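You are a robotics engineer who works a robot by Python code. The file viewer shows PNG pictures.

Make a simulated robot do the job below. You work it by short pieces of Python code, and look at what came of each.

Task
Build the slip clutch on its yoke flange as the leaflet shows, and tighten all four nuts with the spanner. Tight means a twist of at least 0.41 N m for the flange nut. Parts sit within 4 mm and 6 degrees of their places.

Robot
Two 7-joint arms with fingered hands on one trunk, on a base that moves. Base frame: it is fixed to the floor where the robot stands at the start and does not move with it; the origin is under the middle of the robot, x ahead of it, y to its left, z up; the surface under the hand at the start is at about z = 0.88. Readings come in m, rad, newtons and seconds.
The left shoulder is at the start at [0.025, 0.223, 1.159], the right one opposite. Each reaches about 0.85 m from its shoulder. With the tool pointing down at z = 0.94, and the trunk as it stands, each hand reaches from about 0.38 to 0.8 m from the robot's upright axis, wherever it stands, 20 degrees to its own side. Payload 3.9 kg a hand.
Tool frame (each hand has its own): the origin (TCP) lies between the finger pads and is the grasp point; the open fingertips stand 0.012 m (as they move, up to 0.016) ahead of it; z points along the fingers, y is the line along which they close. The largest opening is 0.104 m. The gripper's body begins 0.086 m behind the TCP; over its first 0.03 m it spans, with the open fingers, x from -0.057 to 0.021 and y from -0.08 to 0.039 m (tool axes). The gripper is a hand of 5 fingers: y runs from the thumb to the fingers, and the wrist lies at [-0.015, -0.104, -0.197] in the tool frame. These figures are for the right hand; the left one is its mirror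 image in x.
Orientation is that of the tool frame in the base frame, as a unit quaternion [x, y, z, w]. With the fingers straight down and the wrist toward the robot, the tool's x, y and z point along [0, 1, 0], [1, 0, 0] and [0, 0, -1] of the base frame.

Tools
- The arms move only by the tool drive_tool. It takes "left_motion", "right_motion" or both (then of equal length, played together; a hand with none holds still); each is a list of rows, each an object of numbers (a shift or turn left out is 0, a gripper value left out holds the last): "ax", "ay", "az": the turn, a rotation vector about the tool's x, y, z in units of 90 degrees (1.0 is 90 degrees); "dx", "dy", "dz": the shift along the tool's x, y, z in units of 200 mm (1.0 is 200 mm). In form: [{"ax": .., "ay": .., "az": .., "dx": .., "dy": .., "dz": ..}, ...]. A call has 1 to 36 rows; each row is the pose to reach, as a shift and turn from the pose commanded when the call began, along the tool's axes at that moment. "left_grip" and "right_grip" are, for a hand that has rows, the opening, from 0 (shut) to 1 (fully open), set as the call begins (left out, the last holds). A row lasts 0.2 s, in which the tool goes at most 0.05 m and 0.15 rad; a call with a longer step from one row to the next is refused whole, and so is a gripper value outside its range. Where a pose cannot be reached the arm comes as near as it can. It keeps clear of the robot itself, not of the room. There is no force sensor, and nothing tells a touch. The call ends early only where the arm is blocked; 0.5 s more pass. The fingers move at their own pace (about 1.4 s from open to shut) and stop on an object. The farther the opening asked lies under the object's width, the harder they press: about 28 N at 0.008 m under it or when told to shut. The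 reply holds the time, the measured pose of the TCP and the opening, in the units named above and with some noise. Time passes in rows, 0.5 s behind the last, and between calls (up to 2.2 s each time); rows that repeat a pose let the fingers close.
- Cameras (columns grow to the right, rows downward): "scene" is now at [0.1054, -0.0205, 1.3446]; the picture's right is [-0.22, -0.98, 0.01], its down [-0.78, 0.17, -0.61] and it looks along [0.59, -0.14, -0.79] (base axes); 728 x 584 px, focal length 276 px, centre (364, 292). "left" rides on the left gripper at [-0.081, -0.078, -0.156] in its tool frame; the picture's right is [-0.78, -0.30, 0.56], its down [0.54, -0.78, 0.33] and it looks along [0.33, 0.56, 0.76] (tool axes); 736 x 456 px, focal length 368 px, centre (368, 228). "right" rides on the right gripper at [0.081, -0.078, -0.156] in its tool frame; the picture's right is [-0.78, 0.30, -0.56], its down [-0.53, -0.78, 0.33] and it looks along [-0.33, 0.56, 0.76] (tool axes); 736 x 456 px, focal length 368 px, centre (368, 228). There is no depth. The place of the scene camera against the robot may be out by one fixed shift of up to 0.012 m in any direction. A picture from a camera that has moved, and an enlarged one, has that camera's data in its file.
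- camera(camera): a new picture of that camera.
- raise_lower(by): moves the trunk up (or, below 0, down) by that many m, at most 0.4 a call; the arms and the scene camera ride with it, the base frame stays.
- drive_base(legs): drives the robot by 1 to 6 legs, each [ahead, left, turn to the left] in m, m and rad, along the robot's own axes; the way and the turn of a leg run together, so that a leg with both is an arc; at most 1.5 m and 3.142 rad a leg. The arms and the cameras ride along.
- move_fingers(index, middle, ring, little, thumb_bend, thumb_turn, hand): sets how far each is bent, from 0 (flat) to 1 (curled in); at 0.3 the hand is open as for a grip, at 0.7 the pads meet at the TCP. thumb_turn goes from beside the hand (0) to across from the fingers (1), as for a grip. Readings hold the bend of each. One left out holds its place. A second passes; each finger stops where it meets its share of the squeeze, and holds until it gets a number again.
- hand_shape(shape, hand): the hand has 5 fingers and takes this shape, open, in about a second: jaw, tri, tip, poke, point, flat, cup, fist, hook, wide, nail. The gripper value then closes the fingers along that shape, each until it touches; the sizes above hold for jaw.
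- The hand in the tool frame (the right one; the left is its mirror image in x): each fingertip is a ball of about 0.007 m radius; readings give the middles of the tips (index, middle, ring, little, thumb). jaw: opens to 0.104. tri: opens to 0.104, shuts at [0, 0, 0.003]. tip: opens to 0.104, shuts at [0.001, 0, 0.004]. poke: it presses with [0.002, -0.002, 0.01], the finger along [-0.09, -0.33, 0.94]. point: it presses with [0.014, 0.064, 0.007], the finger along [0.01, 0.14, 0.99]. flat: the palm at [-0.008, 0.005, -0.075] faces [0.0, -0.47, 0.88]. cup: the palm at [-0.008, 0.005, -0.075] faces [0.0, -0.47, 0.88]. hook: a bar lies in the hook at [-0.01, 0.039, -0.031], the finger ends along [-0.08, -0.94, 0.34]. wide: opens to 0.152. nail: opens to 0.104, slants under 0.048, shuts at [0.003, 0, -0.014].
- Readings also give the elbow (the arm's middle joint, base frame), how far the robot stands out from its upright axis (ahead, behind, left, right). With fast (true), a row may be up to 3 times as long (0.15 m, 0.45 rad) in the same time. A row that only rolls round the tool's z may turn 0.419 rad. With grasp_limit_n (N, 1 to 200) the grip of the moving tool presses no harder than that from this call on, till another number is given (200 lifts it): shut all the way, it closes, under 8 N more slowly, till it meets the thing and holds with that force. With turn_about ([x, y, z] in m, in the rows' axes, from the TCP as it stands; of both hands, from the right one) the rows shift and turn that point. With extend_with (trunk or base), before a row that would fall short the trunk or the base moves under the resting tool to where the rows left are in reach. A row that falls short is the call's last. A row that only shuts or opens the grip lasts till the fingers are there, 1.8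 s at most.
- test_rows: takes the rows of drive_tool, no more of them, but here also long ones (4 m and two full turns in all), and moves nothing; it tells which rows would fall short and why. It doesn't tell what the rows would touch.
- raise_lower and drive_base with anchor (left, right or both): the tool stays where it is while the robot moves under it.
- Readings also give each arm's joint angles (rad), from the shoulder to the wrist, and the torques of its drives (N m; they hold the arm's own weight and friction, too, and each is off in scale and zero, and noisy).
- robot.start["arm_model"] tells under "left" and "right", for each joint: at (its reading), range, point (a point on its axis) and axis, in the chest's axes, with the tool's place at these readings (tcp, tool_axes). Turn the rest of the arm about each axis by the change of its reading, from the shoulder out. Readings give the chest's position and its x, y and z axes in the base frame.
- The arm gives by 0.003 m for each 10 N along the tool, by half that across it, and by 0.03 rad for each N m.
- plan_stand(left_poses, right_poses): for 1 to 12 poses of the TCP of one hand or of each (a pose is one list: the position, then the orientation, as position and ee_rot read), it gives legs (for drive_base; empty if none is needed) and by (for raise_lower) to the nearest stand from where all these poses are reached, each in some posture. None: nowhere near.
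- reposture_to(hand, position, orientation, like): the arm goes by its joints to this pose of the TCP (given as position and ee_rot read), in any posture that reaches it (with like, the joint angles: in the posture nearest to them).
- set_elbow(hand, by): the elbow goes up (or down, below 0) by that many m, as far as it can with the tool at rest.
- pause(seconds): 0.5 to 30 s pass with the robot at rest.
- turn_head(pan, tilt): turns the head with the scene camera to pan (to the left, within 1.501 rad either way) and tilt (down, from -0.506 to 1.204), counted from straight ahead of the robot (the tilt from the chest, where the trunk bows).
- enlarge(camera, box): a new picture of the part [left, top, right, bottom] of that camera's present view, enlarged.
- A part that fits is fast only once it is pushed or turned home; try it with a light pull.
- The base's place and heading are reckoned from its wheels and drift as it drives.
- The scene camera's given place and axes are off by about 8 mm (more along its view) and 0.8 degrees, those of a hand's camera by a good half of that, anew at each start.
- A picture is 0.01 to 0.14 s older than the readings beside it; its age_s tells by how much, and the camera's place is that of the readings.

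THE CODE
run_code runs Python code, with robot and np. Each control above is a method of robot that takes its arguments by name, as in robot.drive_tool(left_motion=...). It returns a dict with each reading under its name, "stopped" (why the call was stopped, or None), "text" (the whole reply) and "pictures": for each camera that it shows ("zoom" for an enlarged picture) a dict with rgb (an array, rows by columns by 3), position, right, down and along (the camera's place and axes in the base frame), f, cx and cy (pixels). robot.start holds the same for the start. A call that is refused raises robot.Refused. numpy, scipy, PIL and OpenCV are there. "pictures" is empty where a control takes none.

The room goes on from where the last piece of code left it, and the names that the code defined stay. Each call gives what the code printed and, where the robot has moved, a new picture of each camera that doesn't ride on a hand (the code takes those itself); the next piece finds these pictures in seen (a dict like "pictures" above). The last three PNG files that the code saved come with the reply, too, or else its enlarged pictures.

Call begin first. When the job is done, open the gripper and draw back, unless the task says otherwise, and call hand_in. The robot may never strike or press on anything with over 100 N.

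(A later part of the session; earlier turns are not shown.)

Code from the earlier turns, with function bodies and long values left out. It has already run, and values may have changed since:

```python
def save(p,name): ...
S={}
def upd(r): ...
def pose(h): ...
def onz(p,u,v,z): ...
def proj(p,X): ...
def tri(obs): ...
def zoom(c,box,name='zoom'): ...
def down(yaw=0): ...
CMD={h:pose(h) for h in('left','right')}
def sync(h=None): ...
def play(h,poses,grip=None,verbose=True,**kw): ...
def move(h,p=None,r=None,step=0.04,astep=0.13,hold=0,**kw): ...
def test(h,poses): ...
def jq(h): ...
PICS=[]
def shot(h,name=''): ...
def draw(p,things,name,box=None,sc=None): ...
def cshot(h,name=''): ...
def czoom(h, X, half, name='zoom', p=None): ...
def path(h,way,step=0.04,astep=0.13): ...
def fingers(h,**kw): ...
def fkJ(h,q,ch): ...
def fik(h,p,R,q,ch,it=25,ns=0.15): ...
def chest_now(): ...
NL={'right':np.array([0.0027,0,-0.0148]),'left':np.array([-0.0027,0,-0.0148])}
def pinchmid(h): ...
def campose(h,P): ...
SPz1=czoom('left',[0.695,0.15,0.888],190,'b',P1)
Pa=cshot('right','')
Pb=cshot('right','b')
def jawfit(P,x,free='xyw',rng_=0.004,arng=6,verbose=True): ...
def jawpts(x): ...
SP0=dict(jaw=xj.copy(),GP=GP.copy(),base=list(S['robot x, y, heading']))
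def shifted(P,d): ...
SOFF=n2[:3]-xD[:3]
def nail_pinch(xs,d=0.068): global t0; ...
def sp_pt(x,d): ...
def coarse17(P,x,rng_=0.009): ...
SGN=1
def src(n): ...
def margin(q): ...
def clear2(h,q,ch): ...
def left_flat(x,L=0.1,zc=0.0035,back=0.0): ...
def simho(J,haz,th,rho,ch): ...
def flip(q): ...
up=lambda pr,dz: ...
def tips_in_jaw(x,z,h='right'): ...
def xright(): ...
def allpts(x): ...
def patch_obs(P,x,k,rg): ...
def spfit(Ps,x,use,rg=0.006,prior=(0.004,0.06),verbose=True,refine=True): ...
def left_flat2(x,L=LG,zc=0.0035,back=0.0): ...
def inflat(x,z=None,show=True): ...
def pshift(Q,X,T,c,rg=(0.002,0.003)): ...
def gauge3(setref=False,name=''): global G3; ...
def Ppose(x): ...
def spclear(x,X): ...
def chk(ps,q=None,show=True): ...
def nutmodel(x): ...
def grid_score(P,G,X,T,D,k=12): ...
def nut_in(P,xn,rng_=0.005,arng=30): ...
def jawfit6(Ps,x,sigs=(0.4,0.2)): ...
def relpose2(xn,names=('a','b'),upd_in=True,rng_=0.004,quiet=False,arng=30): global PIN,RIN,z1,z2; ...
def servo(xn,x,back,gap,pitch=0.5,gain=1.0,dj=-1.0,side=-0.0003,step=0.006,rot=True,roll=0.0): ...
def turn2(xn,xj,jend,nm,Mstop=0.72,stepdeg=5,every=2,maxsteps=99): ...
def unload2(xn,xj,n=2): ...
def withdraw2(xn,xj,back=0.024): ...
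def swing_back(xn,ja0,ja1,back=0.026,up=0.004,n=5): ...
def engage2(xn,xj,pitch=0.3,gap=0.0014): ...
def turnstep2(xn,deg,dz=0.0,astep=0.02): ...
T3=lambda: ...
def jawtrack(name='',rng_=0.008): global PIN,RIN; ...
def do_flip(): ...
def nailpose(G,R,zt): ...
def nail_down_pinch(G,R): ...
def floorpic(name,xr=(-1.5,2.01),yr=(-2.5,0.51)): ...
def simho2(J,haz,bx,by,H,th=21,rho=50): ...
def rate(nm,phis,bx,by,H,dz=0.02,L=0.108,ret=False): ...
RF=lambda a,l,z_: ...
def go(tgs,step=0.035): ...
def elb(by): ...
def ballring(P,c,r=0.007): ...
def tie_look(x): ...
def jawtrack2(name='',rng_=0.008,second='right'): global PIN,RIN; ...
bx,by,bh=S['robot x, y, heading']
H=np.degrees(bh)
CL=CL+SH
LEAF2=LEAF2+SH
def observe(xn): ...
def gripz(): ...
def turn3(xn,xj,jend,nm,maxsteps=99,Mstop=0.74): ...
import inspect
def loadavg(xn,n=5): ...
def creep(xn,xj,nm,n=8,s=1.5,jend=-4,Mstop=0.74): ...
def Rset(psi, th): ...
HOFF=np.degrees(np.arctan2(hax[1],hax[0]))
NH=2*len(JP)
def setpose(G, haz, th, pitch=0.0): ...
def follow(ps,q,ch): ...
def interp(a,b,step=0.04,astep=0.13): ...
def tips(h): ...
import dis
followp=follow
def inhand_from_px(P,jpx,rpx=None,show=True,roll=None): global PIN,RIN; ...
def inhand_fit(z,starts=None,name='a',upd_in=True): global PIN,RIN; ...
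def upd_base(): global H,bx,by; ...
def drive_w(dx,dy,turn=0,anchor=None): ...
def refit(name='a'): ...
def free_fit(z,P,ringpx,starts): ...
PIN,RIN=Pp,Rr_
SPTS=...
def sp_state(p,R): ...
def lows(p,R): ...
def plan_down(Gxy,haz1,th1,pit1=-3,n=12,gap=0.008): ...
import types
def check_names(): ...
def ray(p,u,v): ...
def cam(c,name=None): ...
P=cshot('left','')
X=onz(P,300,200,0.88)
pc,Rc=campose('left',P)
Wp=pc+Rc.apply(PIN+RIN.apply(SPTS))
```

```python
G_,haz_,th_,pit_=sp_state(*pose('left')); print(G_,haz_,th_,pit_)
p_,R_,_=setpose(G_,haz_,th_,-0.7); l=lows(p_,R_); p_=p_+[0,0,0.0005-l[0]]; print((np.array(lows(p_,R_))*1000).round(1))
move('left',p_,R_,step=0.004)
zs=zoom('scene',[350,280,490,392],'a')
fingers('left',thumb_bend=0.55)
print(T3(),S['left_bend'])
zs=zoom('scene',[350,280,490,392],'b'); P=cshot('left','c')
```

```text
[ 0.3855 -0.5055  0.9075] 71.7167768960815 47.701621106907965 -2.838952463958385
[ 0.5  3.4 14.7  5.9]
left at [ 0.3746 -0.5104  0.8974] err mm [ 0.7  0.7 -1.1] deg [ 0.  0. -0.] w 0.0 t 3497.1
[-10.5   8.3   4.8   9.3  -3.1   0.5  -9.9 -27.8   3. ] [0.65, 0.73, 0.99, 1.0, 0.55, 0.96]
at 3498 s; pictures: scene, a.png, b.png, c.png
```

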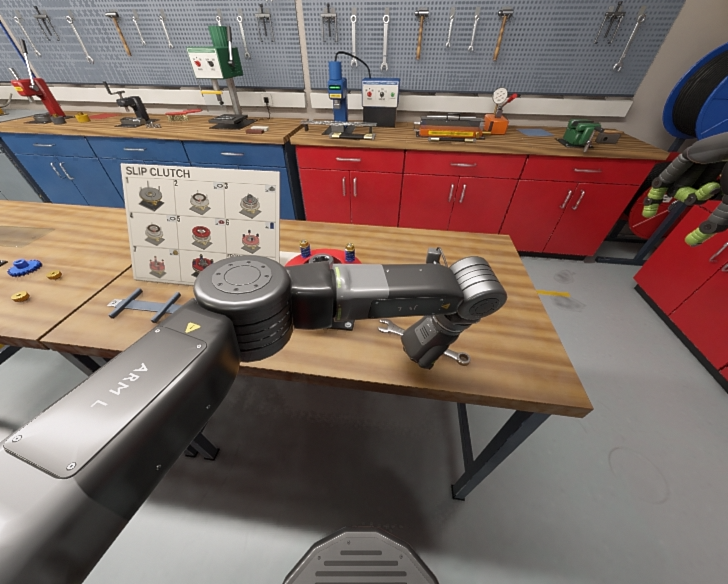

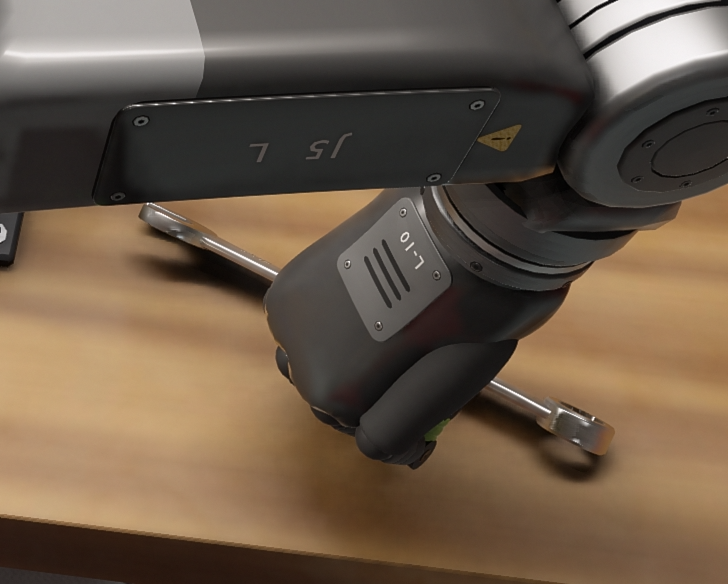

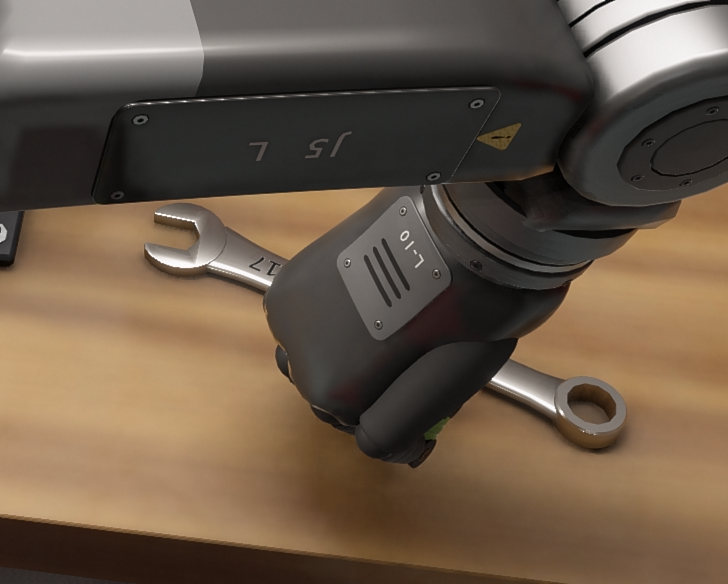

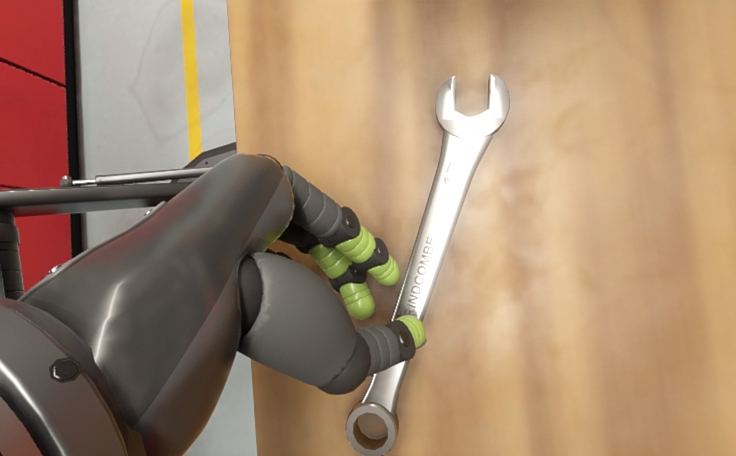

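```python
Xj=onz(P,473,106,0.8865); Xr=onz(P,371,424,0.891); print(Xj,Xr,np.linalg.norm((Xj-Xr)[:2]))
haz_=np.degrees(np.arctan2(*(Xj-Xr)[[1,0]])); xs=np.r_[Xj[:2],0.8868,np.radians(haz_+16.2),0,0]
z=czoom('left',xs[:3],130,''); c=coarse17(z,xs,0.008); xs[:3]=onz(z,*proj(z,c[1]),0.8865); xs=jawfit(z,xs,'xyw',rng_=0.002,arng=12); print(xs,np.degrees(xs[3])-16.2)
draw(z,[jawpts(xs)],'a',sc=1)
p_,R_=CMD['left']; move('left',p_+[-0.01,0,0.05],R_)
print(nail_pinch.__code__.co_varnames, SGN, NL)
dis.dis(nailpose)
```

```text
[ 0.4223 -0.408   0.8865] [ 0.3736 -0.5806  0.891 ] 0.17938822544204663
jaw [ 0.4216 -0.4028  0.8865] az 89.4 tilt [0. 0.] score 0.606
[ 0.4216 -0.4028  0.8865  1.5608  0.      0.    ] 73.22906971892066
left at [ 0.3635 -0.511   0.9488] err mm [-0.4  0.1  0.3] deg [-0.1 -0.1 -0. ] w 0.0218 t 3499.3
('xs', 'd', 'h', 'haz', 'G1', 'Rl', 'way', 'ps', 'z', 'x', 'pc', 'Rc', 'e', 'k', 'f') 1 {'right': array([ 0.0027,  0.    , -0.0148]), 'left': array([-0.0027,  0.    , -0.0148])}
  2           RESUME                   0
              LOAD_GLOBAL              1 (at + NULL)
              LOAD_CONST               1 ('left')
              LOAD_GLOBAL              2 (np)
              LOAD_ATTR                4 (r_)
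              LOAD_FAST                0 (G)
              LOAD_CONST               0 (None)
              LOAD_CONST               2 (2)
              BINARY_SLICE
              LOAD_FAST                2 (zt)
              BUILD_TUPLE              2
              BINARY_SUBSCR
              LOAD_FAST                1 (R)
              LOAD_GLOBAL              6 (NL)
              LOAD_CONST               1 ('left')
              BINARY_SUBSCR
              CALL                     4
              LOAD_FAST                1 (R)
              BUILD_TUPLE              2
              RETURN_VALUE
at 3499 s; pictures: scene, a.png
```

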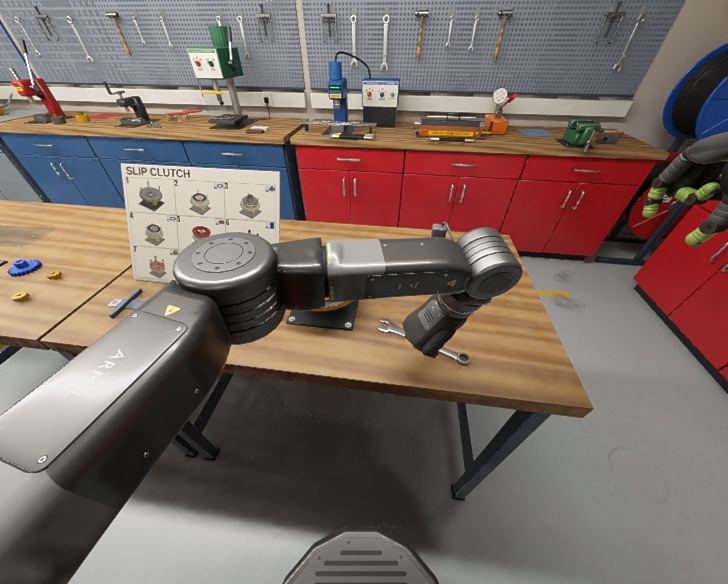

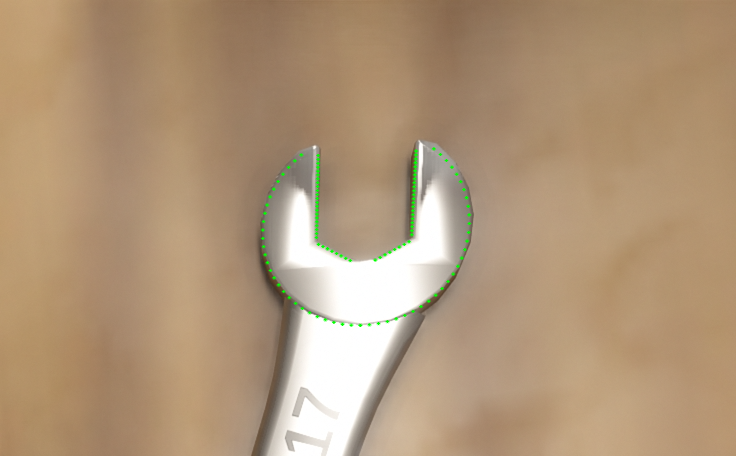

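```python
p_,R_=CMD['left']; go([(p_+[-0.01,0.02,0.09],R_)])
drive_w(0.075,-0.21,turn=0,anchor='left')
print(S['left_joint angles'])
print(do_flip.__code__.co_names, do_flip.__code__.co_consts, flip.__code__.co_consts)
print(down(0).as_matrix())
```

```text
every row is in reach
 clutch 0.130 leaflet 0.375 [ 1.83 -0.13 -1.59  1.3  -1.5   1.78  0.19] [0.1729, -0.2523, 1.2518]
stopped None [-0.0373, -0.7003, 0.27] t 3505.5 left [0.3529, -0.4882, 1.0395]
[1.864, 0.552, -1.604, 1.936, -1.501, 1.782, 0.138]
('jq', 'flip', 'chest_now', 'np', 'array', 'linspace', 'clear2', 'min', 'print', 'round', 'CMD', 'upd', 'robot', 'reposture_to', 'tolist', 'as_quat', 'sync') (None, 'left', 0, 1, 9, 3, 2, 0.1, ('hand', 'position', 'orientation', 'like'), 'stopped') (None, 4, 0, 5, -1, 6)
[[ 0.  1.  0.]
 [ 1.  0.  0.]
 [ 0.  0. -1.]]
at 3506 s; pictures: scene
```

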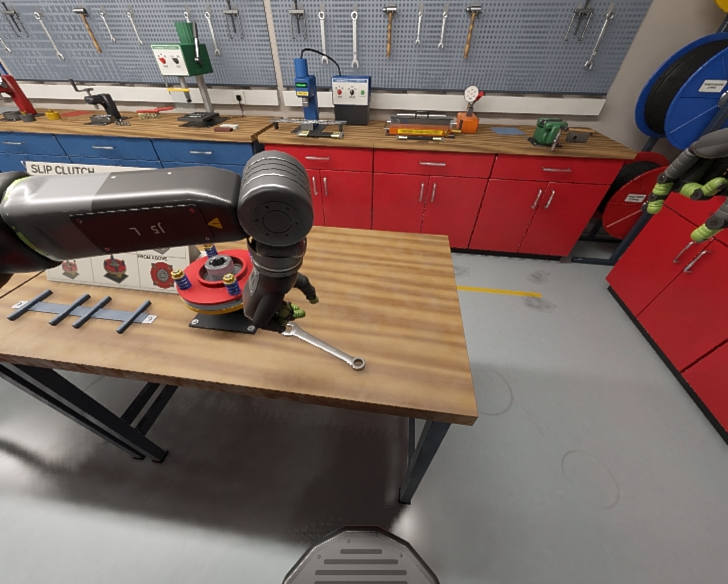

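```python
ch=chest_now(); qa=jq('left'); pt=np.array([0.42,-0.52,1.05]); Rt=down(-16)
qb,e,_=fik('left',pt,Rt,np.r_[qa[:4],1.6,-1.7,0.6],ch); print(qb.round(2),e,margin(qb))
for t in np.linspace(0,1,7):
    q=qa+(qb-qa)*t; c=clear2('left',q,ch); print(np.round(c[:3],3), np.round(fkJ('left',q,ch)[0],3))
# the later drag, in the model
G0=sp_pt(xs,0.085); 
seq=[nailpose(G0,down(-16),0.92),nailpose(G0,down(-16),0.885)]+[nailpose(G0+(np.array([0.70,-0.47,0])-G0)*t,down(-16+33*t),0.889) for t in np.linspace(0,1,7)[1:]]
q=qb
for p_,R_ in seq:
    q,e,_=fik('left',p_,R_,q,ch); print(p_.round(3),round(e,3),round(margin(q),2),np.round(clear2('left',q,ch)[:3],3),q.round(2))
```

```text
[ 1.71  0.64 -1.46  1.88  1.27 -1.22  0.76] 2.5438405243138006e-16 0.632766665266969
[0.138 0.385 0.136] [ 0.352 -0.488  1.041]
[0.195 0.396 0.156] [ 0.319 -0.623  1.06 ]
[0.212 0.393 0.225] [ 0.33  -0.706  1.151]
[0.225 0.39  0.225] [ 0.401 -0.707  1.232]
[0.22  0.387 0.225] [ 0.481 -0.645  1.229]
[0.215 0.385 0.225] [ 0.499 -0.571  1.144]
[0.141 0.383 0.158] [ 0.42 -0.52  1.05]
[ 0.402 -0.483  0.905] 0.0 0.57 [0.086 0.339 0.013] [ 1.37  0.77 -1.51  1.94  0.95 -1.03  0.76]
[ 0.402 -0.483  0.87 ] 0.0 0.6 [ 0.084  0.336 -0.022] [ 1.25  0.75 -1.46  1.91  0.86 -1.01  0.74]
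[ 0.452 -0.48   0.874] 0.0 0.78 [ 0.074  0.323 -0.018] [ 1.24  0.64 -1.4   1.73  0.86 -1.05  0.73]
[ 0.501 -0.478  0.874] 0.0 0.91 [ 0.07   0.311 -0.018] [ 1.24  0.51 -1.35  1.52  0.84 -1.07  0.72]
[ 0.551 -0.475  0.874] 0.0 0.77 [ 0.061  0.307 -0.018] [ 1.26  0.37 -1.32  1.27  0.83 -1.07  0.7 ]
[ 0.6   -0.472  0.874] 0.0 0.6 [ 0.067  0.311 -0.018] [ 1.3   0.2  -1.29  0.95  0.82 -1.03  0.65]
[ 0.65  -0.47   0.874] 0.0 0.31 [ 0.104  0.326 -0.018] [ 1.38 -0.09 -1.23  0.36  0.87 -0.88  0.47]
[ 0.699 -0.467  0.874] 0.053 0.0 [ 0.116  0.334 -0.035] [ 1.4  -0.25 -1.41  0.03  1.04 -0.78  0.47]
at 3506 s; pictures: none, as the robot has not moved
```

```python
r_=robot.reposture_to(hand='left',position=pt.tolist(),orientation=Rt.as_quat().tolist(),like=qb.tolist()); upd(r_); sync(); print(r_['stopped'],S['left_joint angles'],S['left_position'])
r_=robot.raise_lower(by=-0.05); upd(r_); sync(); print(r_['stopped'],S['left_position'],S['chest position'])
def find_sp(xs,rng=0.015,name='a'):
    xs=xs.copy(); z=czoom('left',xs[:3],130,''); c=coarse17(z,xs,rng); xs[:3]=onz(z,*proj(z,c[1]),0.8865); xs=jawfit(z,xs,'xyw',rng_=0.002,arng=12)
    if name: draw(z,[jawpts(xs)],name,sc=1)
    return xs
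xs=find_sp(xs); P=cshot('left','b')
```

```text
None [1.693, 0.641, -1.421, 1.887, 1.262, -1.246, 0.754] [0.4195, -0.5195, 1.0508]
None [0.4183, -0.5199, 1.0006] [-0.038, -0.7047, 1.1215]
jaw [ 0.424  -0.4034  0.8865] az 89.7 tilt [0. 0.] score 0.649
at 3511 s; pictures: scene, a.png, b.png
```

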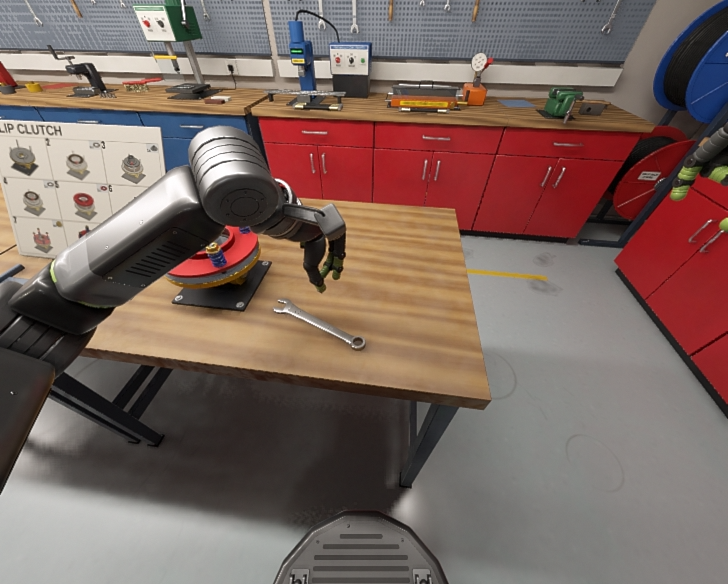

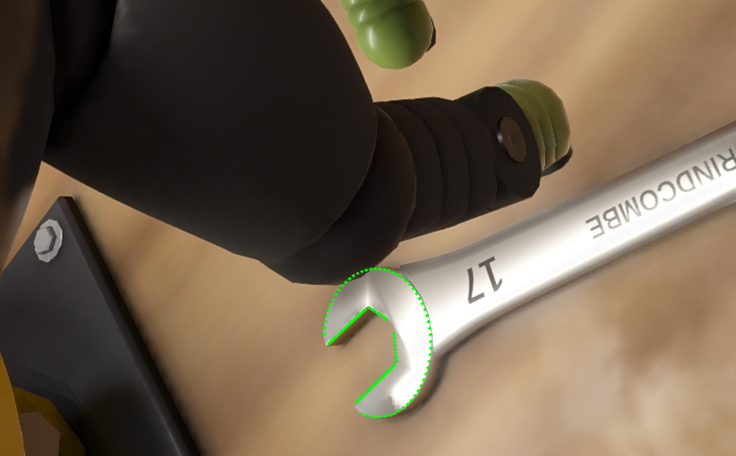

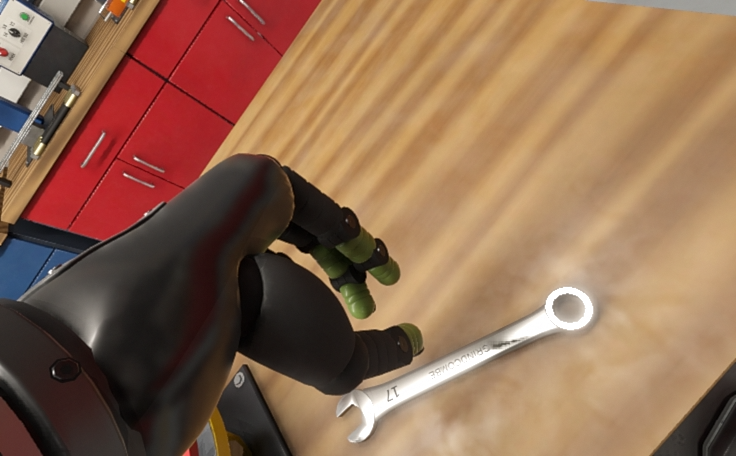

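```python
def hover(xs,d=0.078,flipy=False):
    hz=np.degrees(xs[3])+HOFF; G_=sp_pt(xs,d); R_=down(hz-90+(180 if flipy else 0))
    if S['left_shape']!='nail':
        upd(robot.hand_shape(shape='nail',hand='left'))
    play('left',[CMD['left']]*2,grip=0.28,verbose=False)
    way=[nailpose(G_,R_,0.935),nailpose(G_,R_,0.902)]
    go(way); return G_,R_
G_,R_=hover(xs)
P=cshot('left',''); pm=pinchmid('left') if pinchmid.__code__.co_argcount else pinchmid()
print(pm,G_)
hp=np.array([sp_pt(xs,d_) for d_ in np.linspace(0.02,0.18,17)])+[0,0,0.002]
draw(P,[hp,jawpts(xs),np.array([G_])],'a',sc=1.3)
```

```text
every row is in reach
 clutch 0.077 leaflet 0.306 [ 1.15  0.72 -1.05  1.99  0.94 -1.32  0.56] [0.106, -0.2229, 1.0046]
[ 0.4086 -0.4787  0.9015] [ 0.4062 -0.4794  0.8832]
at 3516 s; pictures: scene, a.png
```

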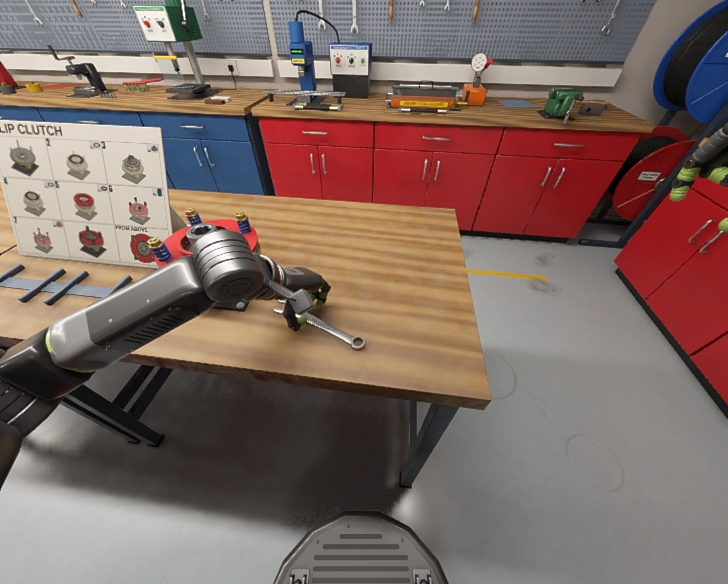

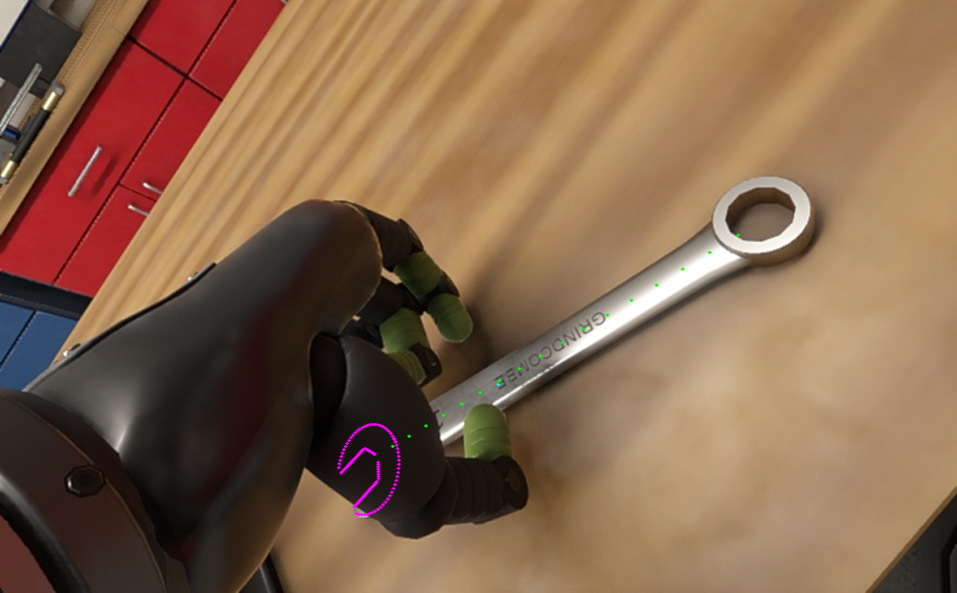

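```python
G_=sp_pt(xs,0.082)
nail_down_pinch(G_,R_)
p_,R1_=CMD['left']; move('left',p_+[0,0,0.003],R1_,step=0.003)
print(S['left_width'],S['left_position']); P=cshot('left','a')
```

```text
[ 0.4074 -0.4822  0.8884] [0.2 0.1 0.6]
[ 0.4059 -0.4813  0.8869] [0.3 0.3 1.8]
[ 0.406  -0.4813  0.8866] [0.3 0.4 3.7]
width 0.0201
left at [ 0.4067 -0.4795  0.8748] err mm [0.9 1.2 0.5] deg [ 0.  -0.3 -0.4] w 0.0128 t 3523.4
0.0128 [0.4067, -0.4795, 0.8748]
at 3523 s; pictures: scene, a.png
```

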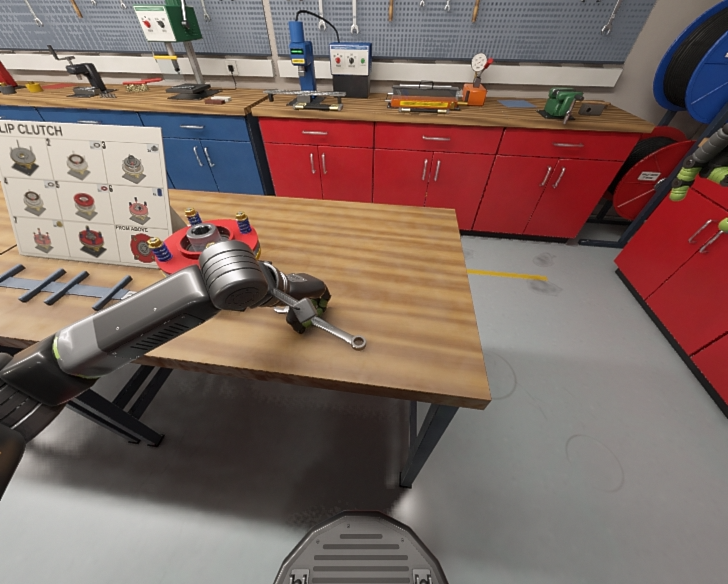

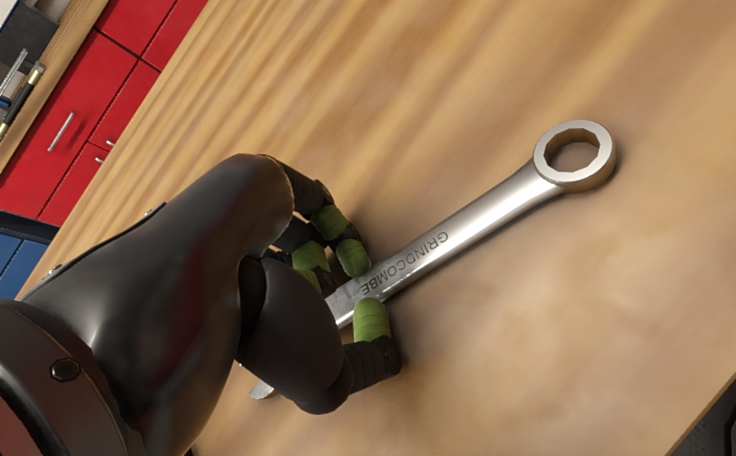

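```python
def slide_to(Gxy,yaw,zt=0.8908,step=0.01,astep=0.03,dry=False,minclear=0.035):
    tg=nailpose(np.r_[Gxy,0],down(yaw),zt); ps=path('left',[tg],step,astep)
    ch=chest_now(); q,o=followp(ps,jq('left'),ch)
    print(len(ps),'rows; err %.3f margin %.2f clutch %.3f leaflet %.3f'%(o[:,0].max(),o[:,1].min(),o[:,2].min(),o[:,3].min()))
    if dry or o[:,0].max()>0.002 or min(o[:,2].min(),o[:,3].min())<minclear: print('not moved'); return False
    for i in range(0,len(ps),30):
        tt=test('left',ps[i:i+30])
        if not tt.startswith('every'): print(tt); return False
        play('left',ps[i:i+30])
    return True
p_,R1_=CMD['left']; move('left',p_+[0,0,0.0015],R1_,step=0.003,verbose=False)
slide_to([0.51,-0.505],-5)
P=cshot('left','a')
```

```text
11 rows; err 0.000 margin 0.55 clutch 0.070 leaflet 0.290
left at [ 0.5124 -0.5023  0.8762] err mm [2.2 0.  0.2] deg [ 0.3 -0.  -0.1] w 0.0119 t 3526.5
at 3526 s; pictures: scene, a.png
```

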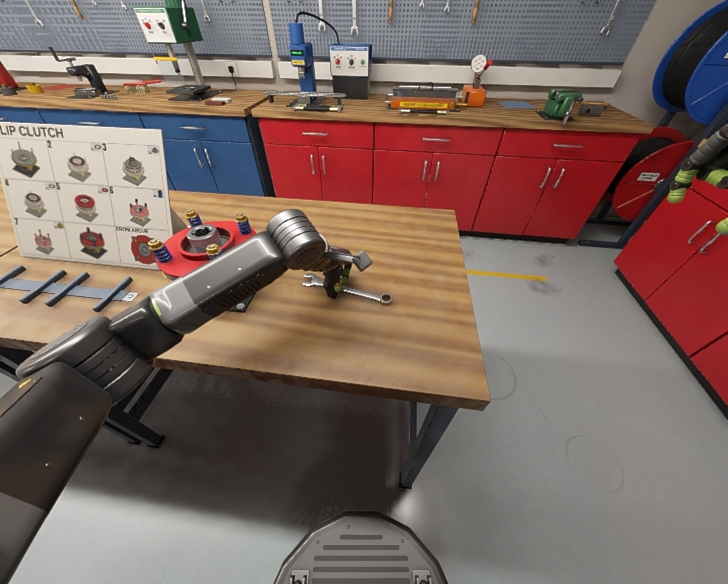

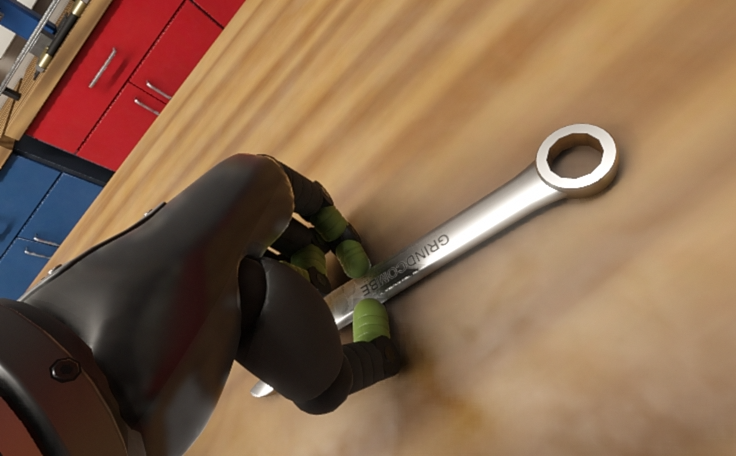

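```python
for xx_ in (0.69,0.67,0.65): slide_to([xx_,-0.505],12,dry=True)
ok=slide_to([0.655,-0.505],12)
P=cshot('left','a')
```

```text
18 rows; err 0.027 margin 0.00 clutch 0.061 leaflet 0.285
not moved
16 rows; err 0.000 margin 0.24 clutch 0.062 leaflet 0.285
not moved
14 rows; err 0.000 margin 0.40 clutch 0.063 leaflet 0.285
not moved
15 rows; err 0.000 margin 0.37 clutch 0.062 leaflet 0.285
left at [ 0.6566 -0.5024  0.8753] err mm [ 2.2 -0.  -0.7] deg [ 0.2  0.4 -0.1] w 0.0127 t 3529.9
at 3530 s; pictures: scene, a.png
```

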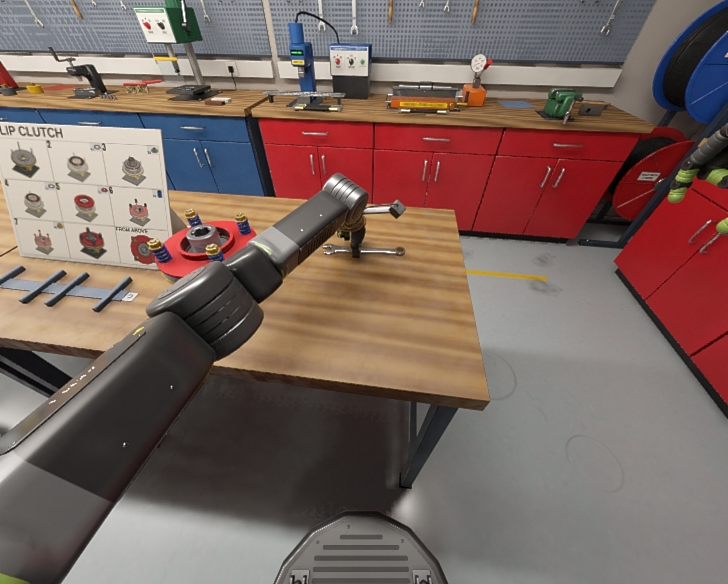

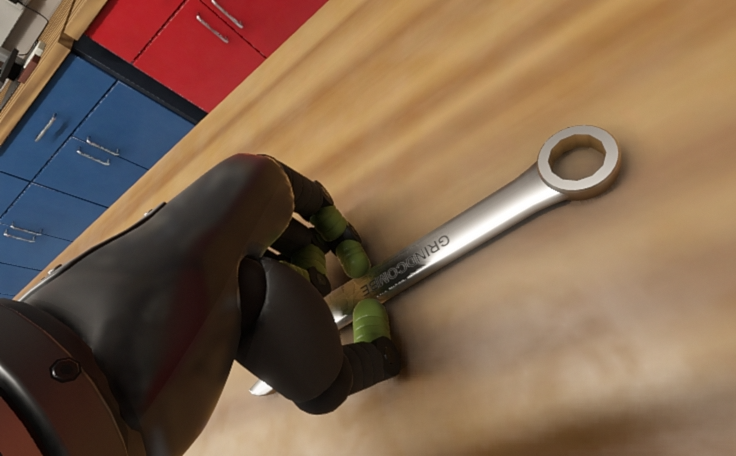

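```python
def release(up=0.11,back=None):
    p_,R1_=CMD['left']; move('left',p_+[0,0,-0.0022],R1_,step=0.003,verbose=False)
    play('left',[CMD['left']]*5,grip=0.3,verbose=False); print('width',S['left_width'])
    p_,R1_=CMD['left']; G_=p_+R1_.apply(NL['left']); yv=R1_.apply([0,1,0])
    move('left',p_+[0,0,0.025],R1_,step=0.008,verbose=False)
    return G_,np.degrees(np.arctan2(yv[1],yv[0]))
G_,yw_=release()
hz=yw_+90; xs=np.r_[G_[:2]+0.082*np.array([np.cos(np.radians(hz)),np.sin(np.radians(hz))]),0.8865,np.radians(hz-HOFF),0,0]
p_,R1_=CMD['left']; go([(p_+[-0.01,-0.03,0.11],R1_)])
xs=find_sp(xs); print(xs,np.degrees(xs[3])+HOFF)
```

```text
width 0.0312
every row is in reach
 clutch 0.113 leaflet 0.351 [ 1.76 -0.06 -1.39  0.64  1.1  -1.24  0.68] [0.2618, -0.4321, 1.1565]
jaw [ 0.6379 -0.4266  0.8865] az 114.4 tilt [0. 0.] score 0.208
[ 0.6379 -0.4266  0.8865  1.9972  0.      0.    ] 98.23381847562608
at 3535 s; pictures: scene, a.png
```

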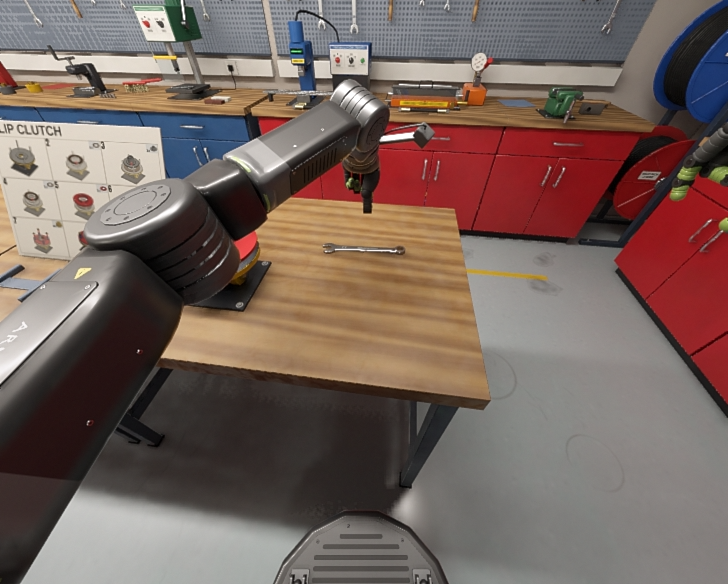

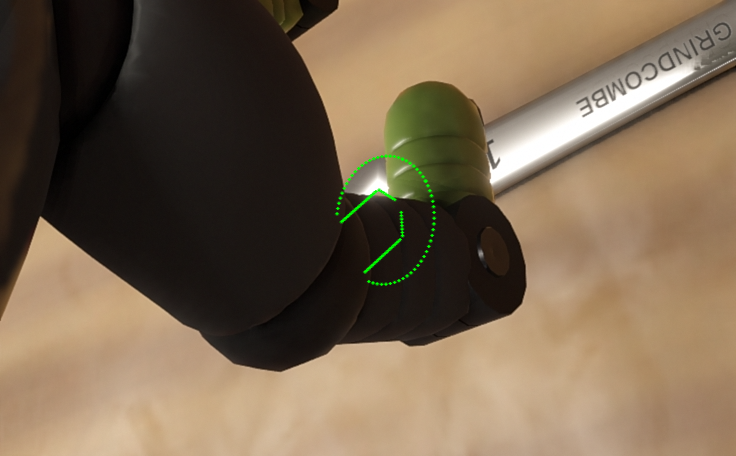

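```python
xs=np.r_[0.638,-0.425,0.8865,np.radians(102-HOFF),0,0]
upd_base()
go([(RF(0.56,0.10,1.05),down(H)),(RF(0.46,0.12,1.08),down(H))])
r_=robot.raise_lower(by=0.08); upd(r_); sync(); print(r_['stopped'],S['left_position'],S['right_position'],S['chest position'],S['stands out'])
upd(robot.turn_head(pan=0.55,tilt=0.6))
P=cam('scene','')
uu=proj(P,np.array([0.455,-0.248,0.97])); print(uu)
zoom('scene',[uu[0]-65,uu[1]-52,uu[0]+65,uu[1]+52],'a')
uu=proj(P,np.array([0.49,0.10,1.02])); print(uu)
zoom('scene',[uu[0]-90,uu[1]-72,uu[0]+90,uu[1]+72],'b');
```

```text
every row is in reach
 clutch 0.083 leaflet 0.298 [ 1.84  0.7  -1.26  2.03  1.26 -1.73  1.26] [0.1387, -0.2232, 1.1778]
None [0.3746, -0.4621, 1.1592] [0.5092, -0.9919, 1.2277] [-0.0575, -0.7098, 1.2032] [0.526, 0.357, 0.462, 0.582]
[382.9008 307.165 ]
[314.2136 243.6863]
at 3541 s; pictures: scene, a.png, b.png
```

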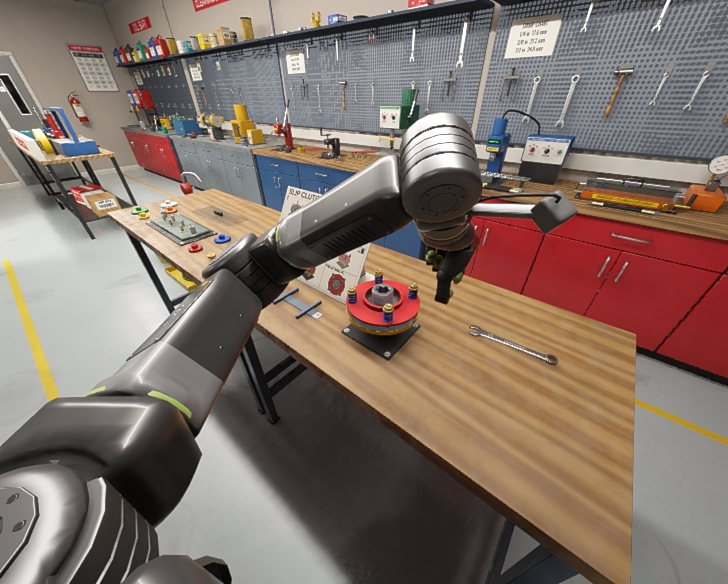

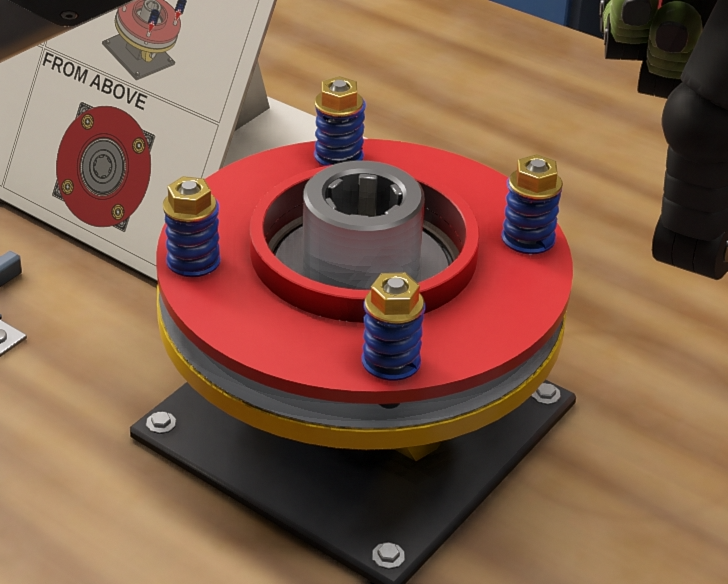

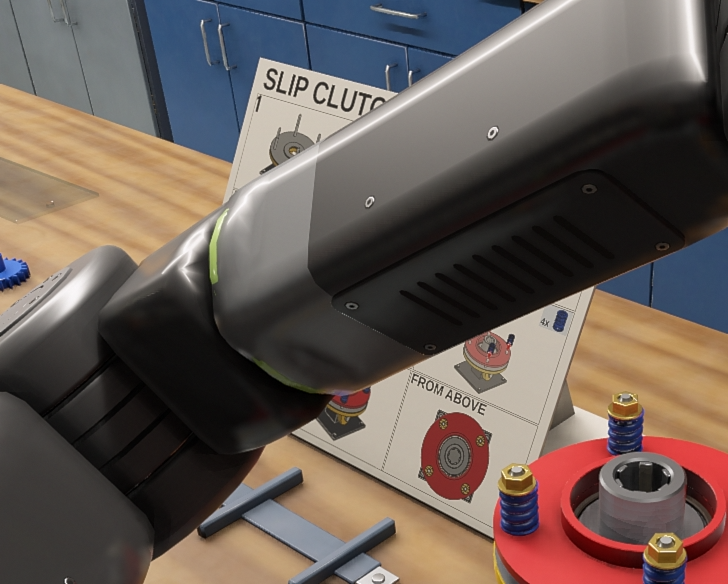

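```python
upd(robot.turn_head(pan=-0.6,tilt=0.7))
ps=path('right',[(RF(0.46,-0.26,1.2),down(H))],0.04,0.12); print(test('right',ps)[:40]); play('right',ps,verbose=False)
upd_base(); drive_w(-0.17-bx,-0.80-by,turn=7.6-H)
upd(robot.turn_head(pan=-1.3,tilt=0.75)); cam('scene','a')
drive_w(-0.16-bx,-1.36-by)
upd(robot.turn_head(pan=0,tilt=0.7)); print(S['stands out'])
```

```text
every row is in reach
right fingertips a
stopped None [-0.1793, -0.7947, 0.135] t 3546.9 left [0.2608, -0.6103, 1.161]
stopped None [-0.164, -1.3604, 0.13] t 3551.9 left [0.2762, -1.1719, 1.159]
[0.526, 0.356, 0.462, 0.555]
at 3554 s; pictures: scene, a.png
```

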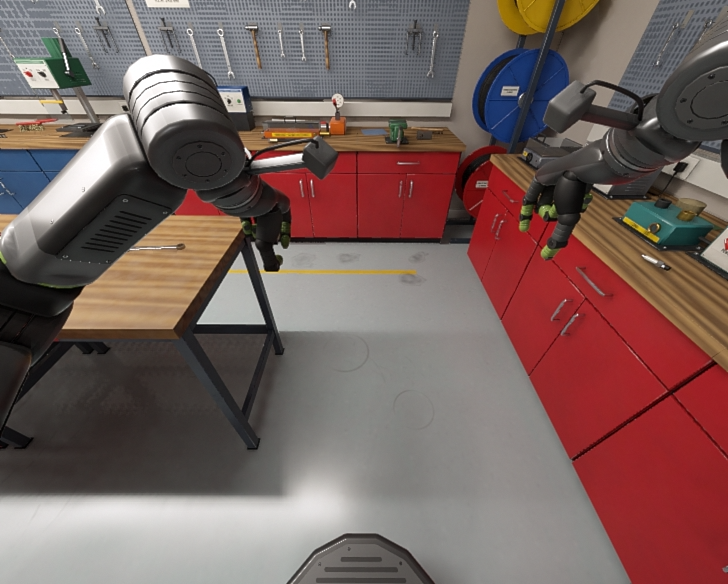

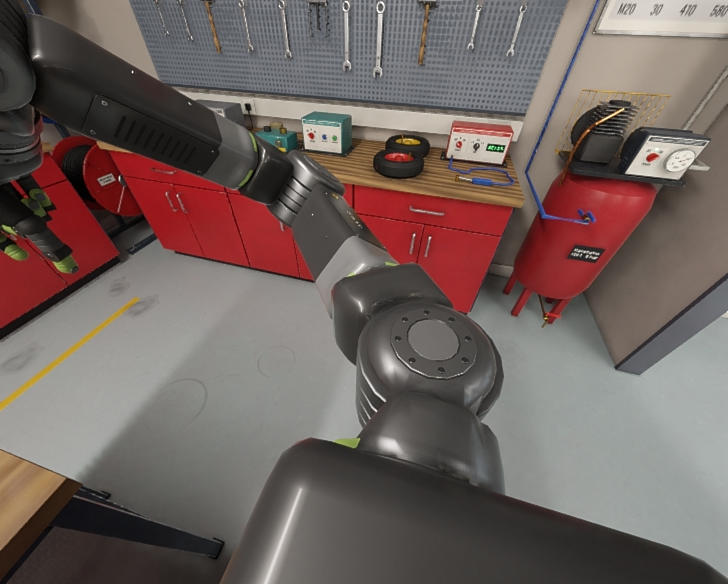

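```python
P=cam('scene','')
for nm,(a_,b_,z_) in dict(cab_near=(575,460,0.0),cab_far=(470,265,0.0),corner_near=(181,331,0.88),corner_far=(245,222,0.88),back_cab=(400,243,0)).items(): print(nm,onz(P,a_,b_,z_).round(2))
drive_w(0.66-bx,-1.31-by)
drive_w(0.74,0.10)
upd(robot.turn_head(pan=1.0,tilt=0.7))
```

```text
cab_near [ 0.5  -2.24  0.  ]
cab_far [ 2. -2.  0.]
corner_near [ 0.33 -0.83  0.88]
corner_far [ 0.9  -0.72  0.88]
back_cab [ 2.29 -1.38  0.  ]
stopped None [0.6762, -1.3056, 0.13] t 3558.8 left [1.1141, -1.121, 1.1588]
stopped None [1.4226, -1.1984, 0.136] t 3563.2 left [1.8629, -1.0143, 1.1594]
at 3565 s; pictures: scene
```

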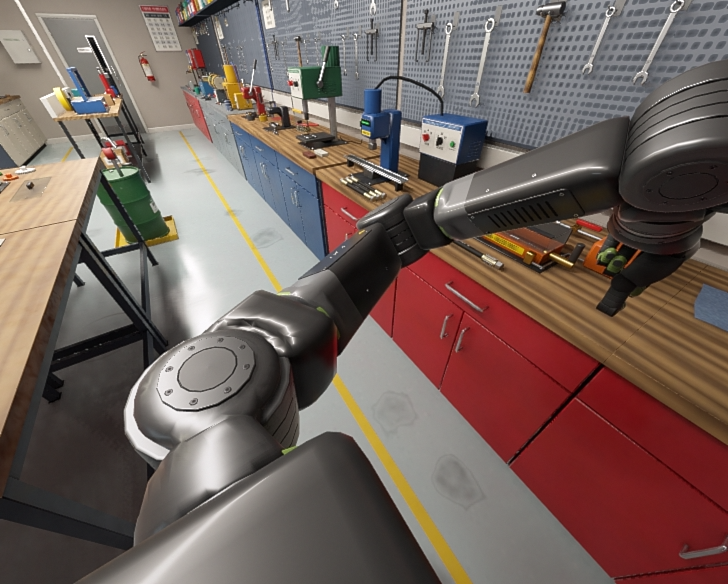

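```python
upd(robot.turn_head(pan=0,tilt=0.7))
drive_w(0,0,turn=90); drive_w(-0.02,0.20)
drive_w(0,0,turn=187.6-H)
drive_w(1.36-bx,-0.33-by)
P=cam('scene','')
Ps_=shifted(P,SOFF) if False else P
draw(P,[np.array([sp_pt(xs,d_) for d_ in np.linspace(0,0.19,12)]),CL,LEAF2],'a',sc=1.3)
```

```text
stopped None [1.4269, -1.2014, 1.712] t 3570.7 left [1.2338, -0.7625, 1.1598]
stopped None [1.4017, -0.9998, 1.713] t 3573.0 left [1.2124, -0.5609, 1.1592]
stopped None [1.4025, -1.0001, -2.991] t 3577.1 left [0.9659, -1.1934, 1.1591]
stopped None [1.362, -0.3195, -2.981] t 3581.2 left [0.9244, -0.5222, 1.1591]
at 3581 s; pictures: scene, a.png
```

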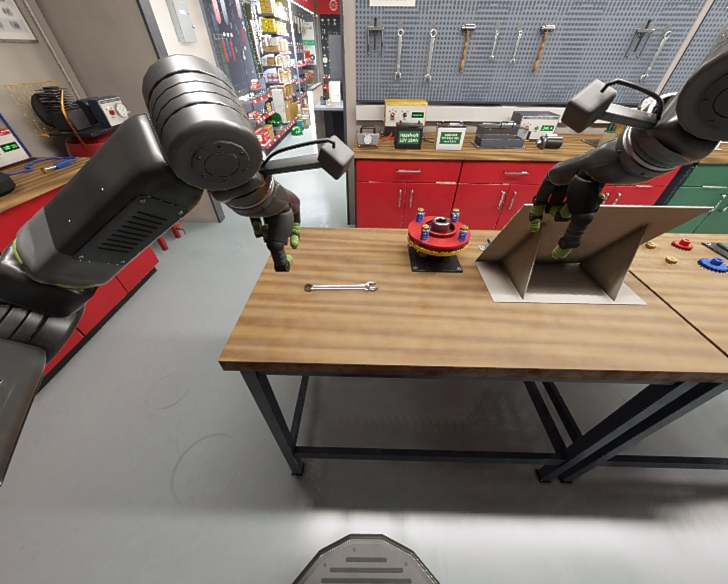

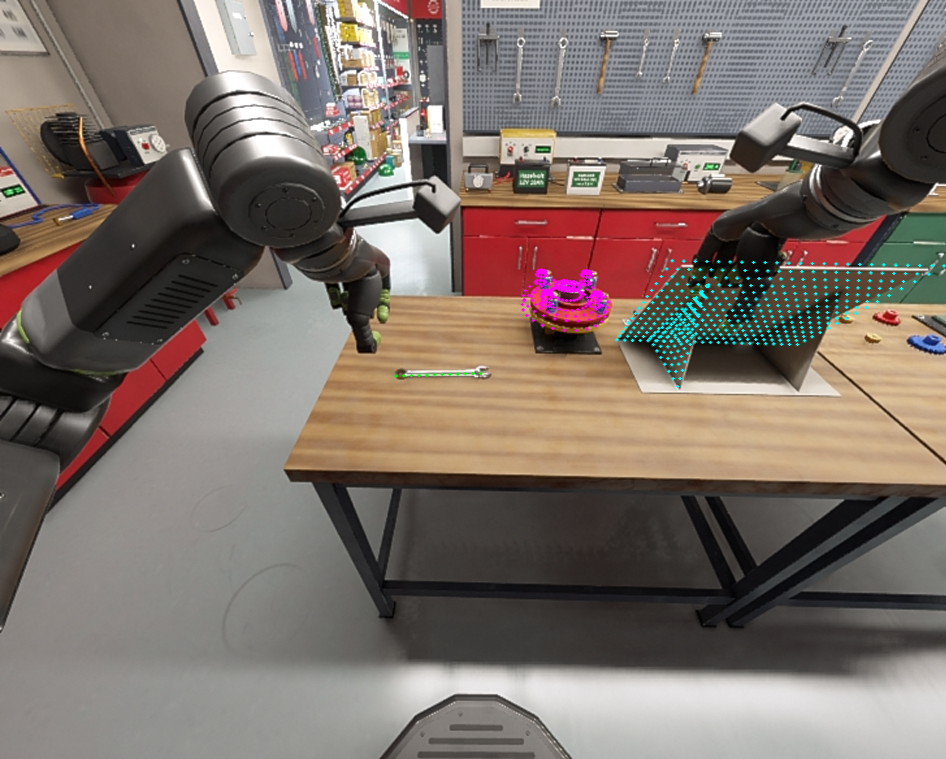

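```python
for nm,(a_,b_,z_) in dict(footL=(494,302,0.881),footR=(646,304,0.881),edgeL=(220,361,0.88),edgeR=(727,374,0.88)).items(): print(nm,onz(P,a_,b_,z_).round(3))
print(len(PICS))
cands=[]
def ispic(v): return isinstance(v,dict) and 'rgb' in v and 'position' in v
for kk,vv in list(globals().items()):
    if ispic(vv): cands.append((kk,vv))
    elif isinstance(vv,(list,tuple)):
        for i,w_ in enumerate(vv[:3000]):
            if ispic(w_): cands.append((f'{kk}[{i}]',w_))
    elif isinstance(vv,dict):
        for i,w_ in vv.items():
            if ispic(w_): cands.append((f'{kk}[{i}]',w_))
print(len(cands))
for kk,vv in cands:
    p_=np.array(vv['position'])
    if p_[0]>0.7 and p_[1]>-0.1: print(kk,p_.round(2),vv['rgb'].shape,round(vv['f']),vv.get('S',{}).get('t'))
```

```text
footL [ 0.647 -0.074  0.881]
footR [0.589 0.339 0.881]
edgeL [ 0.948 -0.721  0.88 ]
edgeR [0.803 0.383 0.88 ]
23
124
zn2 [ 0.87 -0.06  1.1 ] (456, 736, 3) 2208 None
SPz1 [0.84 0.18 1.16] (456, 736, 3) 713 None
Pa [0.78 0.18 1.18] (456, 736, 3) 368 2202.1
Za[0] [0.78 0.18 1.18] (456, 736, 3) 2208 None
Za[1] [0.78 0.18 1.18] (456, 736, 3) 1804 None
Za[2] [0.78 0.18 1.18] (456, 736, 3) 711 None
Pb [0.99 0.2  1.02] (456, 736, 3) 368 2204.1
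Zb[0] [0.99 0.2  1.02] (456, 736, 3) 2208 None
Zb[1] [0.99 0.2  1.02] (456, 736, 3) 2220 None
Zb[2] [0.99 0.2  1.02] (456, 736, 3) 2220 None
Zb[3] [0.99 0.2  1.02] (456, 736, 3) 902 None
zj [0.75 0.24 1.07] (456, 736, 3) 1504 None
zm [0.78 0.18 1.18] (456, 736, 3) 711 None
zh [0.75 0.24 1.07] (456, 736, 3) 676 None
P2 [ 0.79 -0.05  1.09] (456, 736, 3) 795 None
ZS[0] [0.76 0.22 1.08] (456, 736, 3) 964 None
ZS[1] [0.76 0.22 1.08] (456, 736, 3) 964 None
ZS[2] [0.76 0.22 1.08] (456, 736, 3) 964 None
at 3581 s; pictures: none, as the robot has not moved
```

```python
x0=SP0['jaw']; hp0=np.array([sp_pt(x0,d_) for d_ in np.linspace(0,0.19,12)])
foot=np.array([[0.647,-0.074,0.881],[0.589,0.339,0.881]]); fl=foot[0]+(foot[1]-foot[0])*np.linspace(0,1,22)[:,None]
draw(Pa,[hp0,fl],'a',sc=1.3); draw(Pb,[hp0,fl],'b',sc=1.3); draw(SPz1,[hp0,fl],'c',sc=1.3)
print(hp0[[0,5,-1]])
```

```text
[[0.6723 0.2396 0.8836]
 [0.6965 0.1567 0.8836]
 [0.7257 0.0573 0.8836]]
at 3581 s; pictures: a.png, b.png, c.png
```

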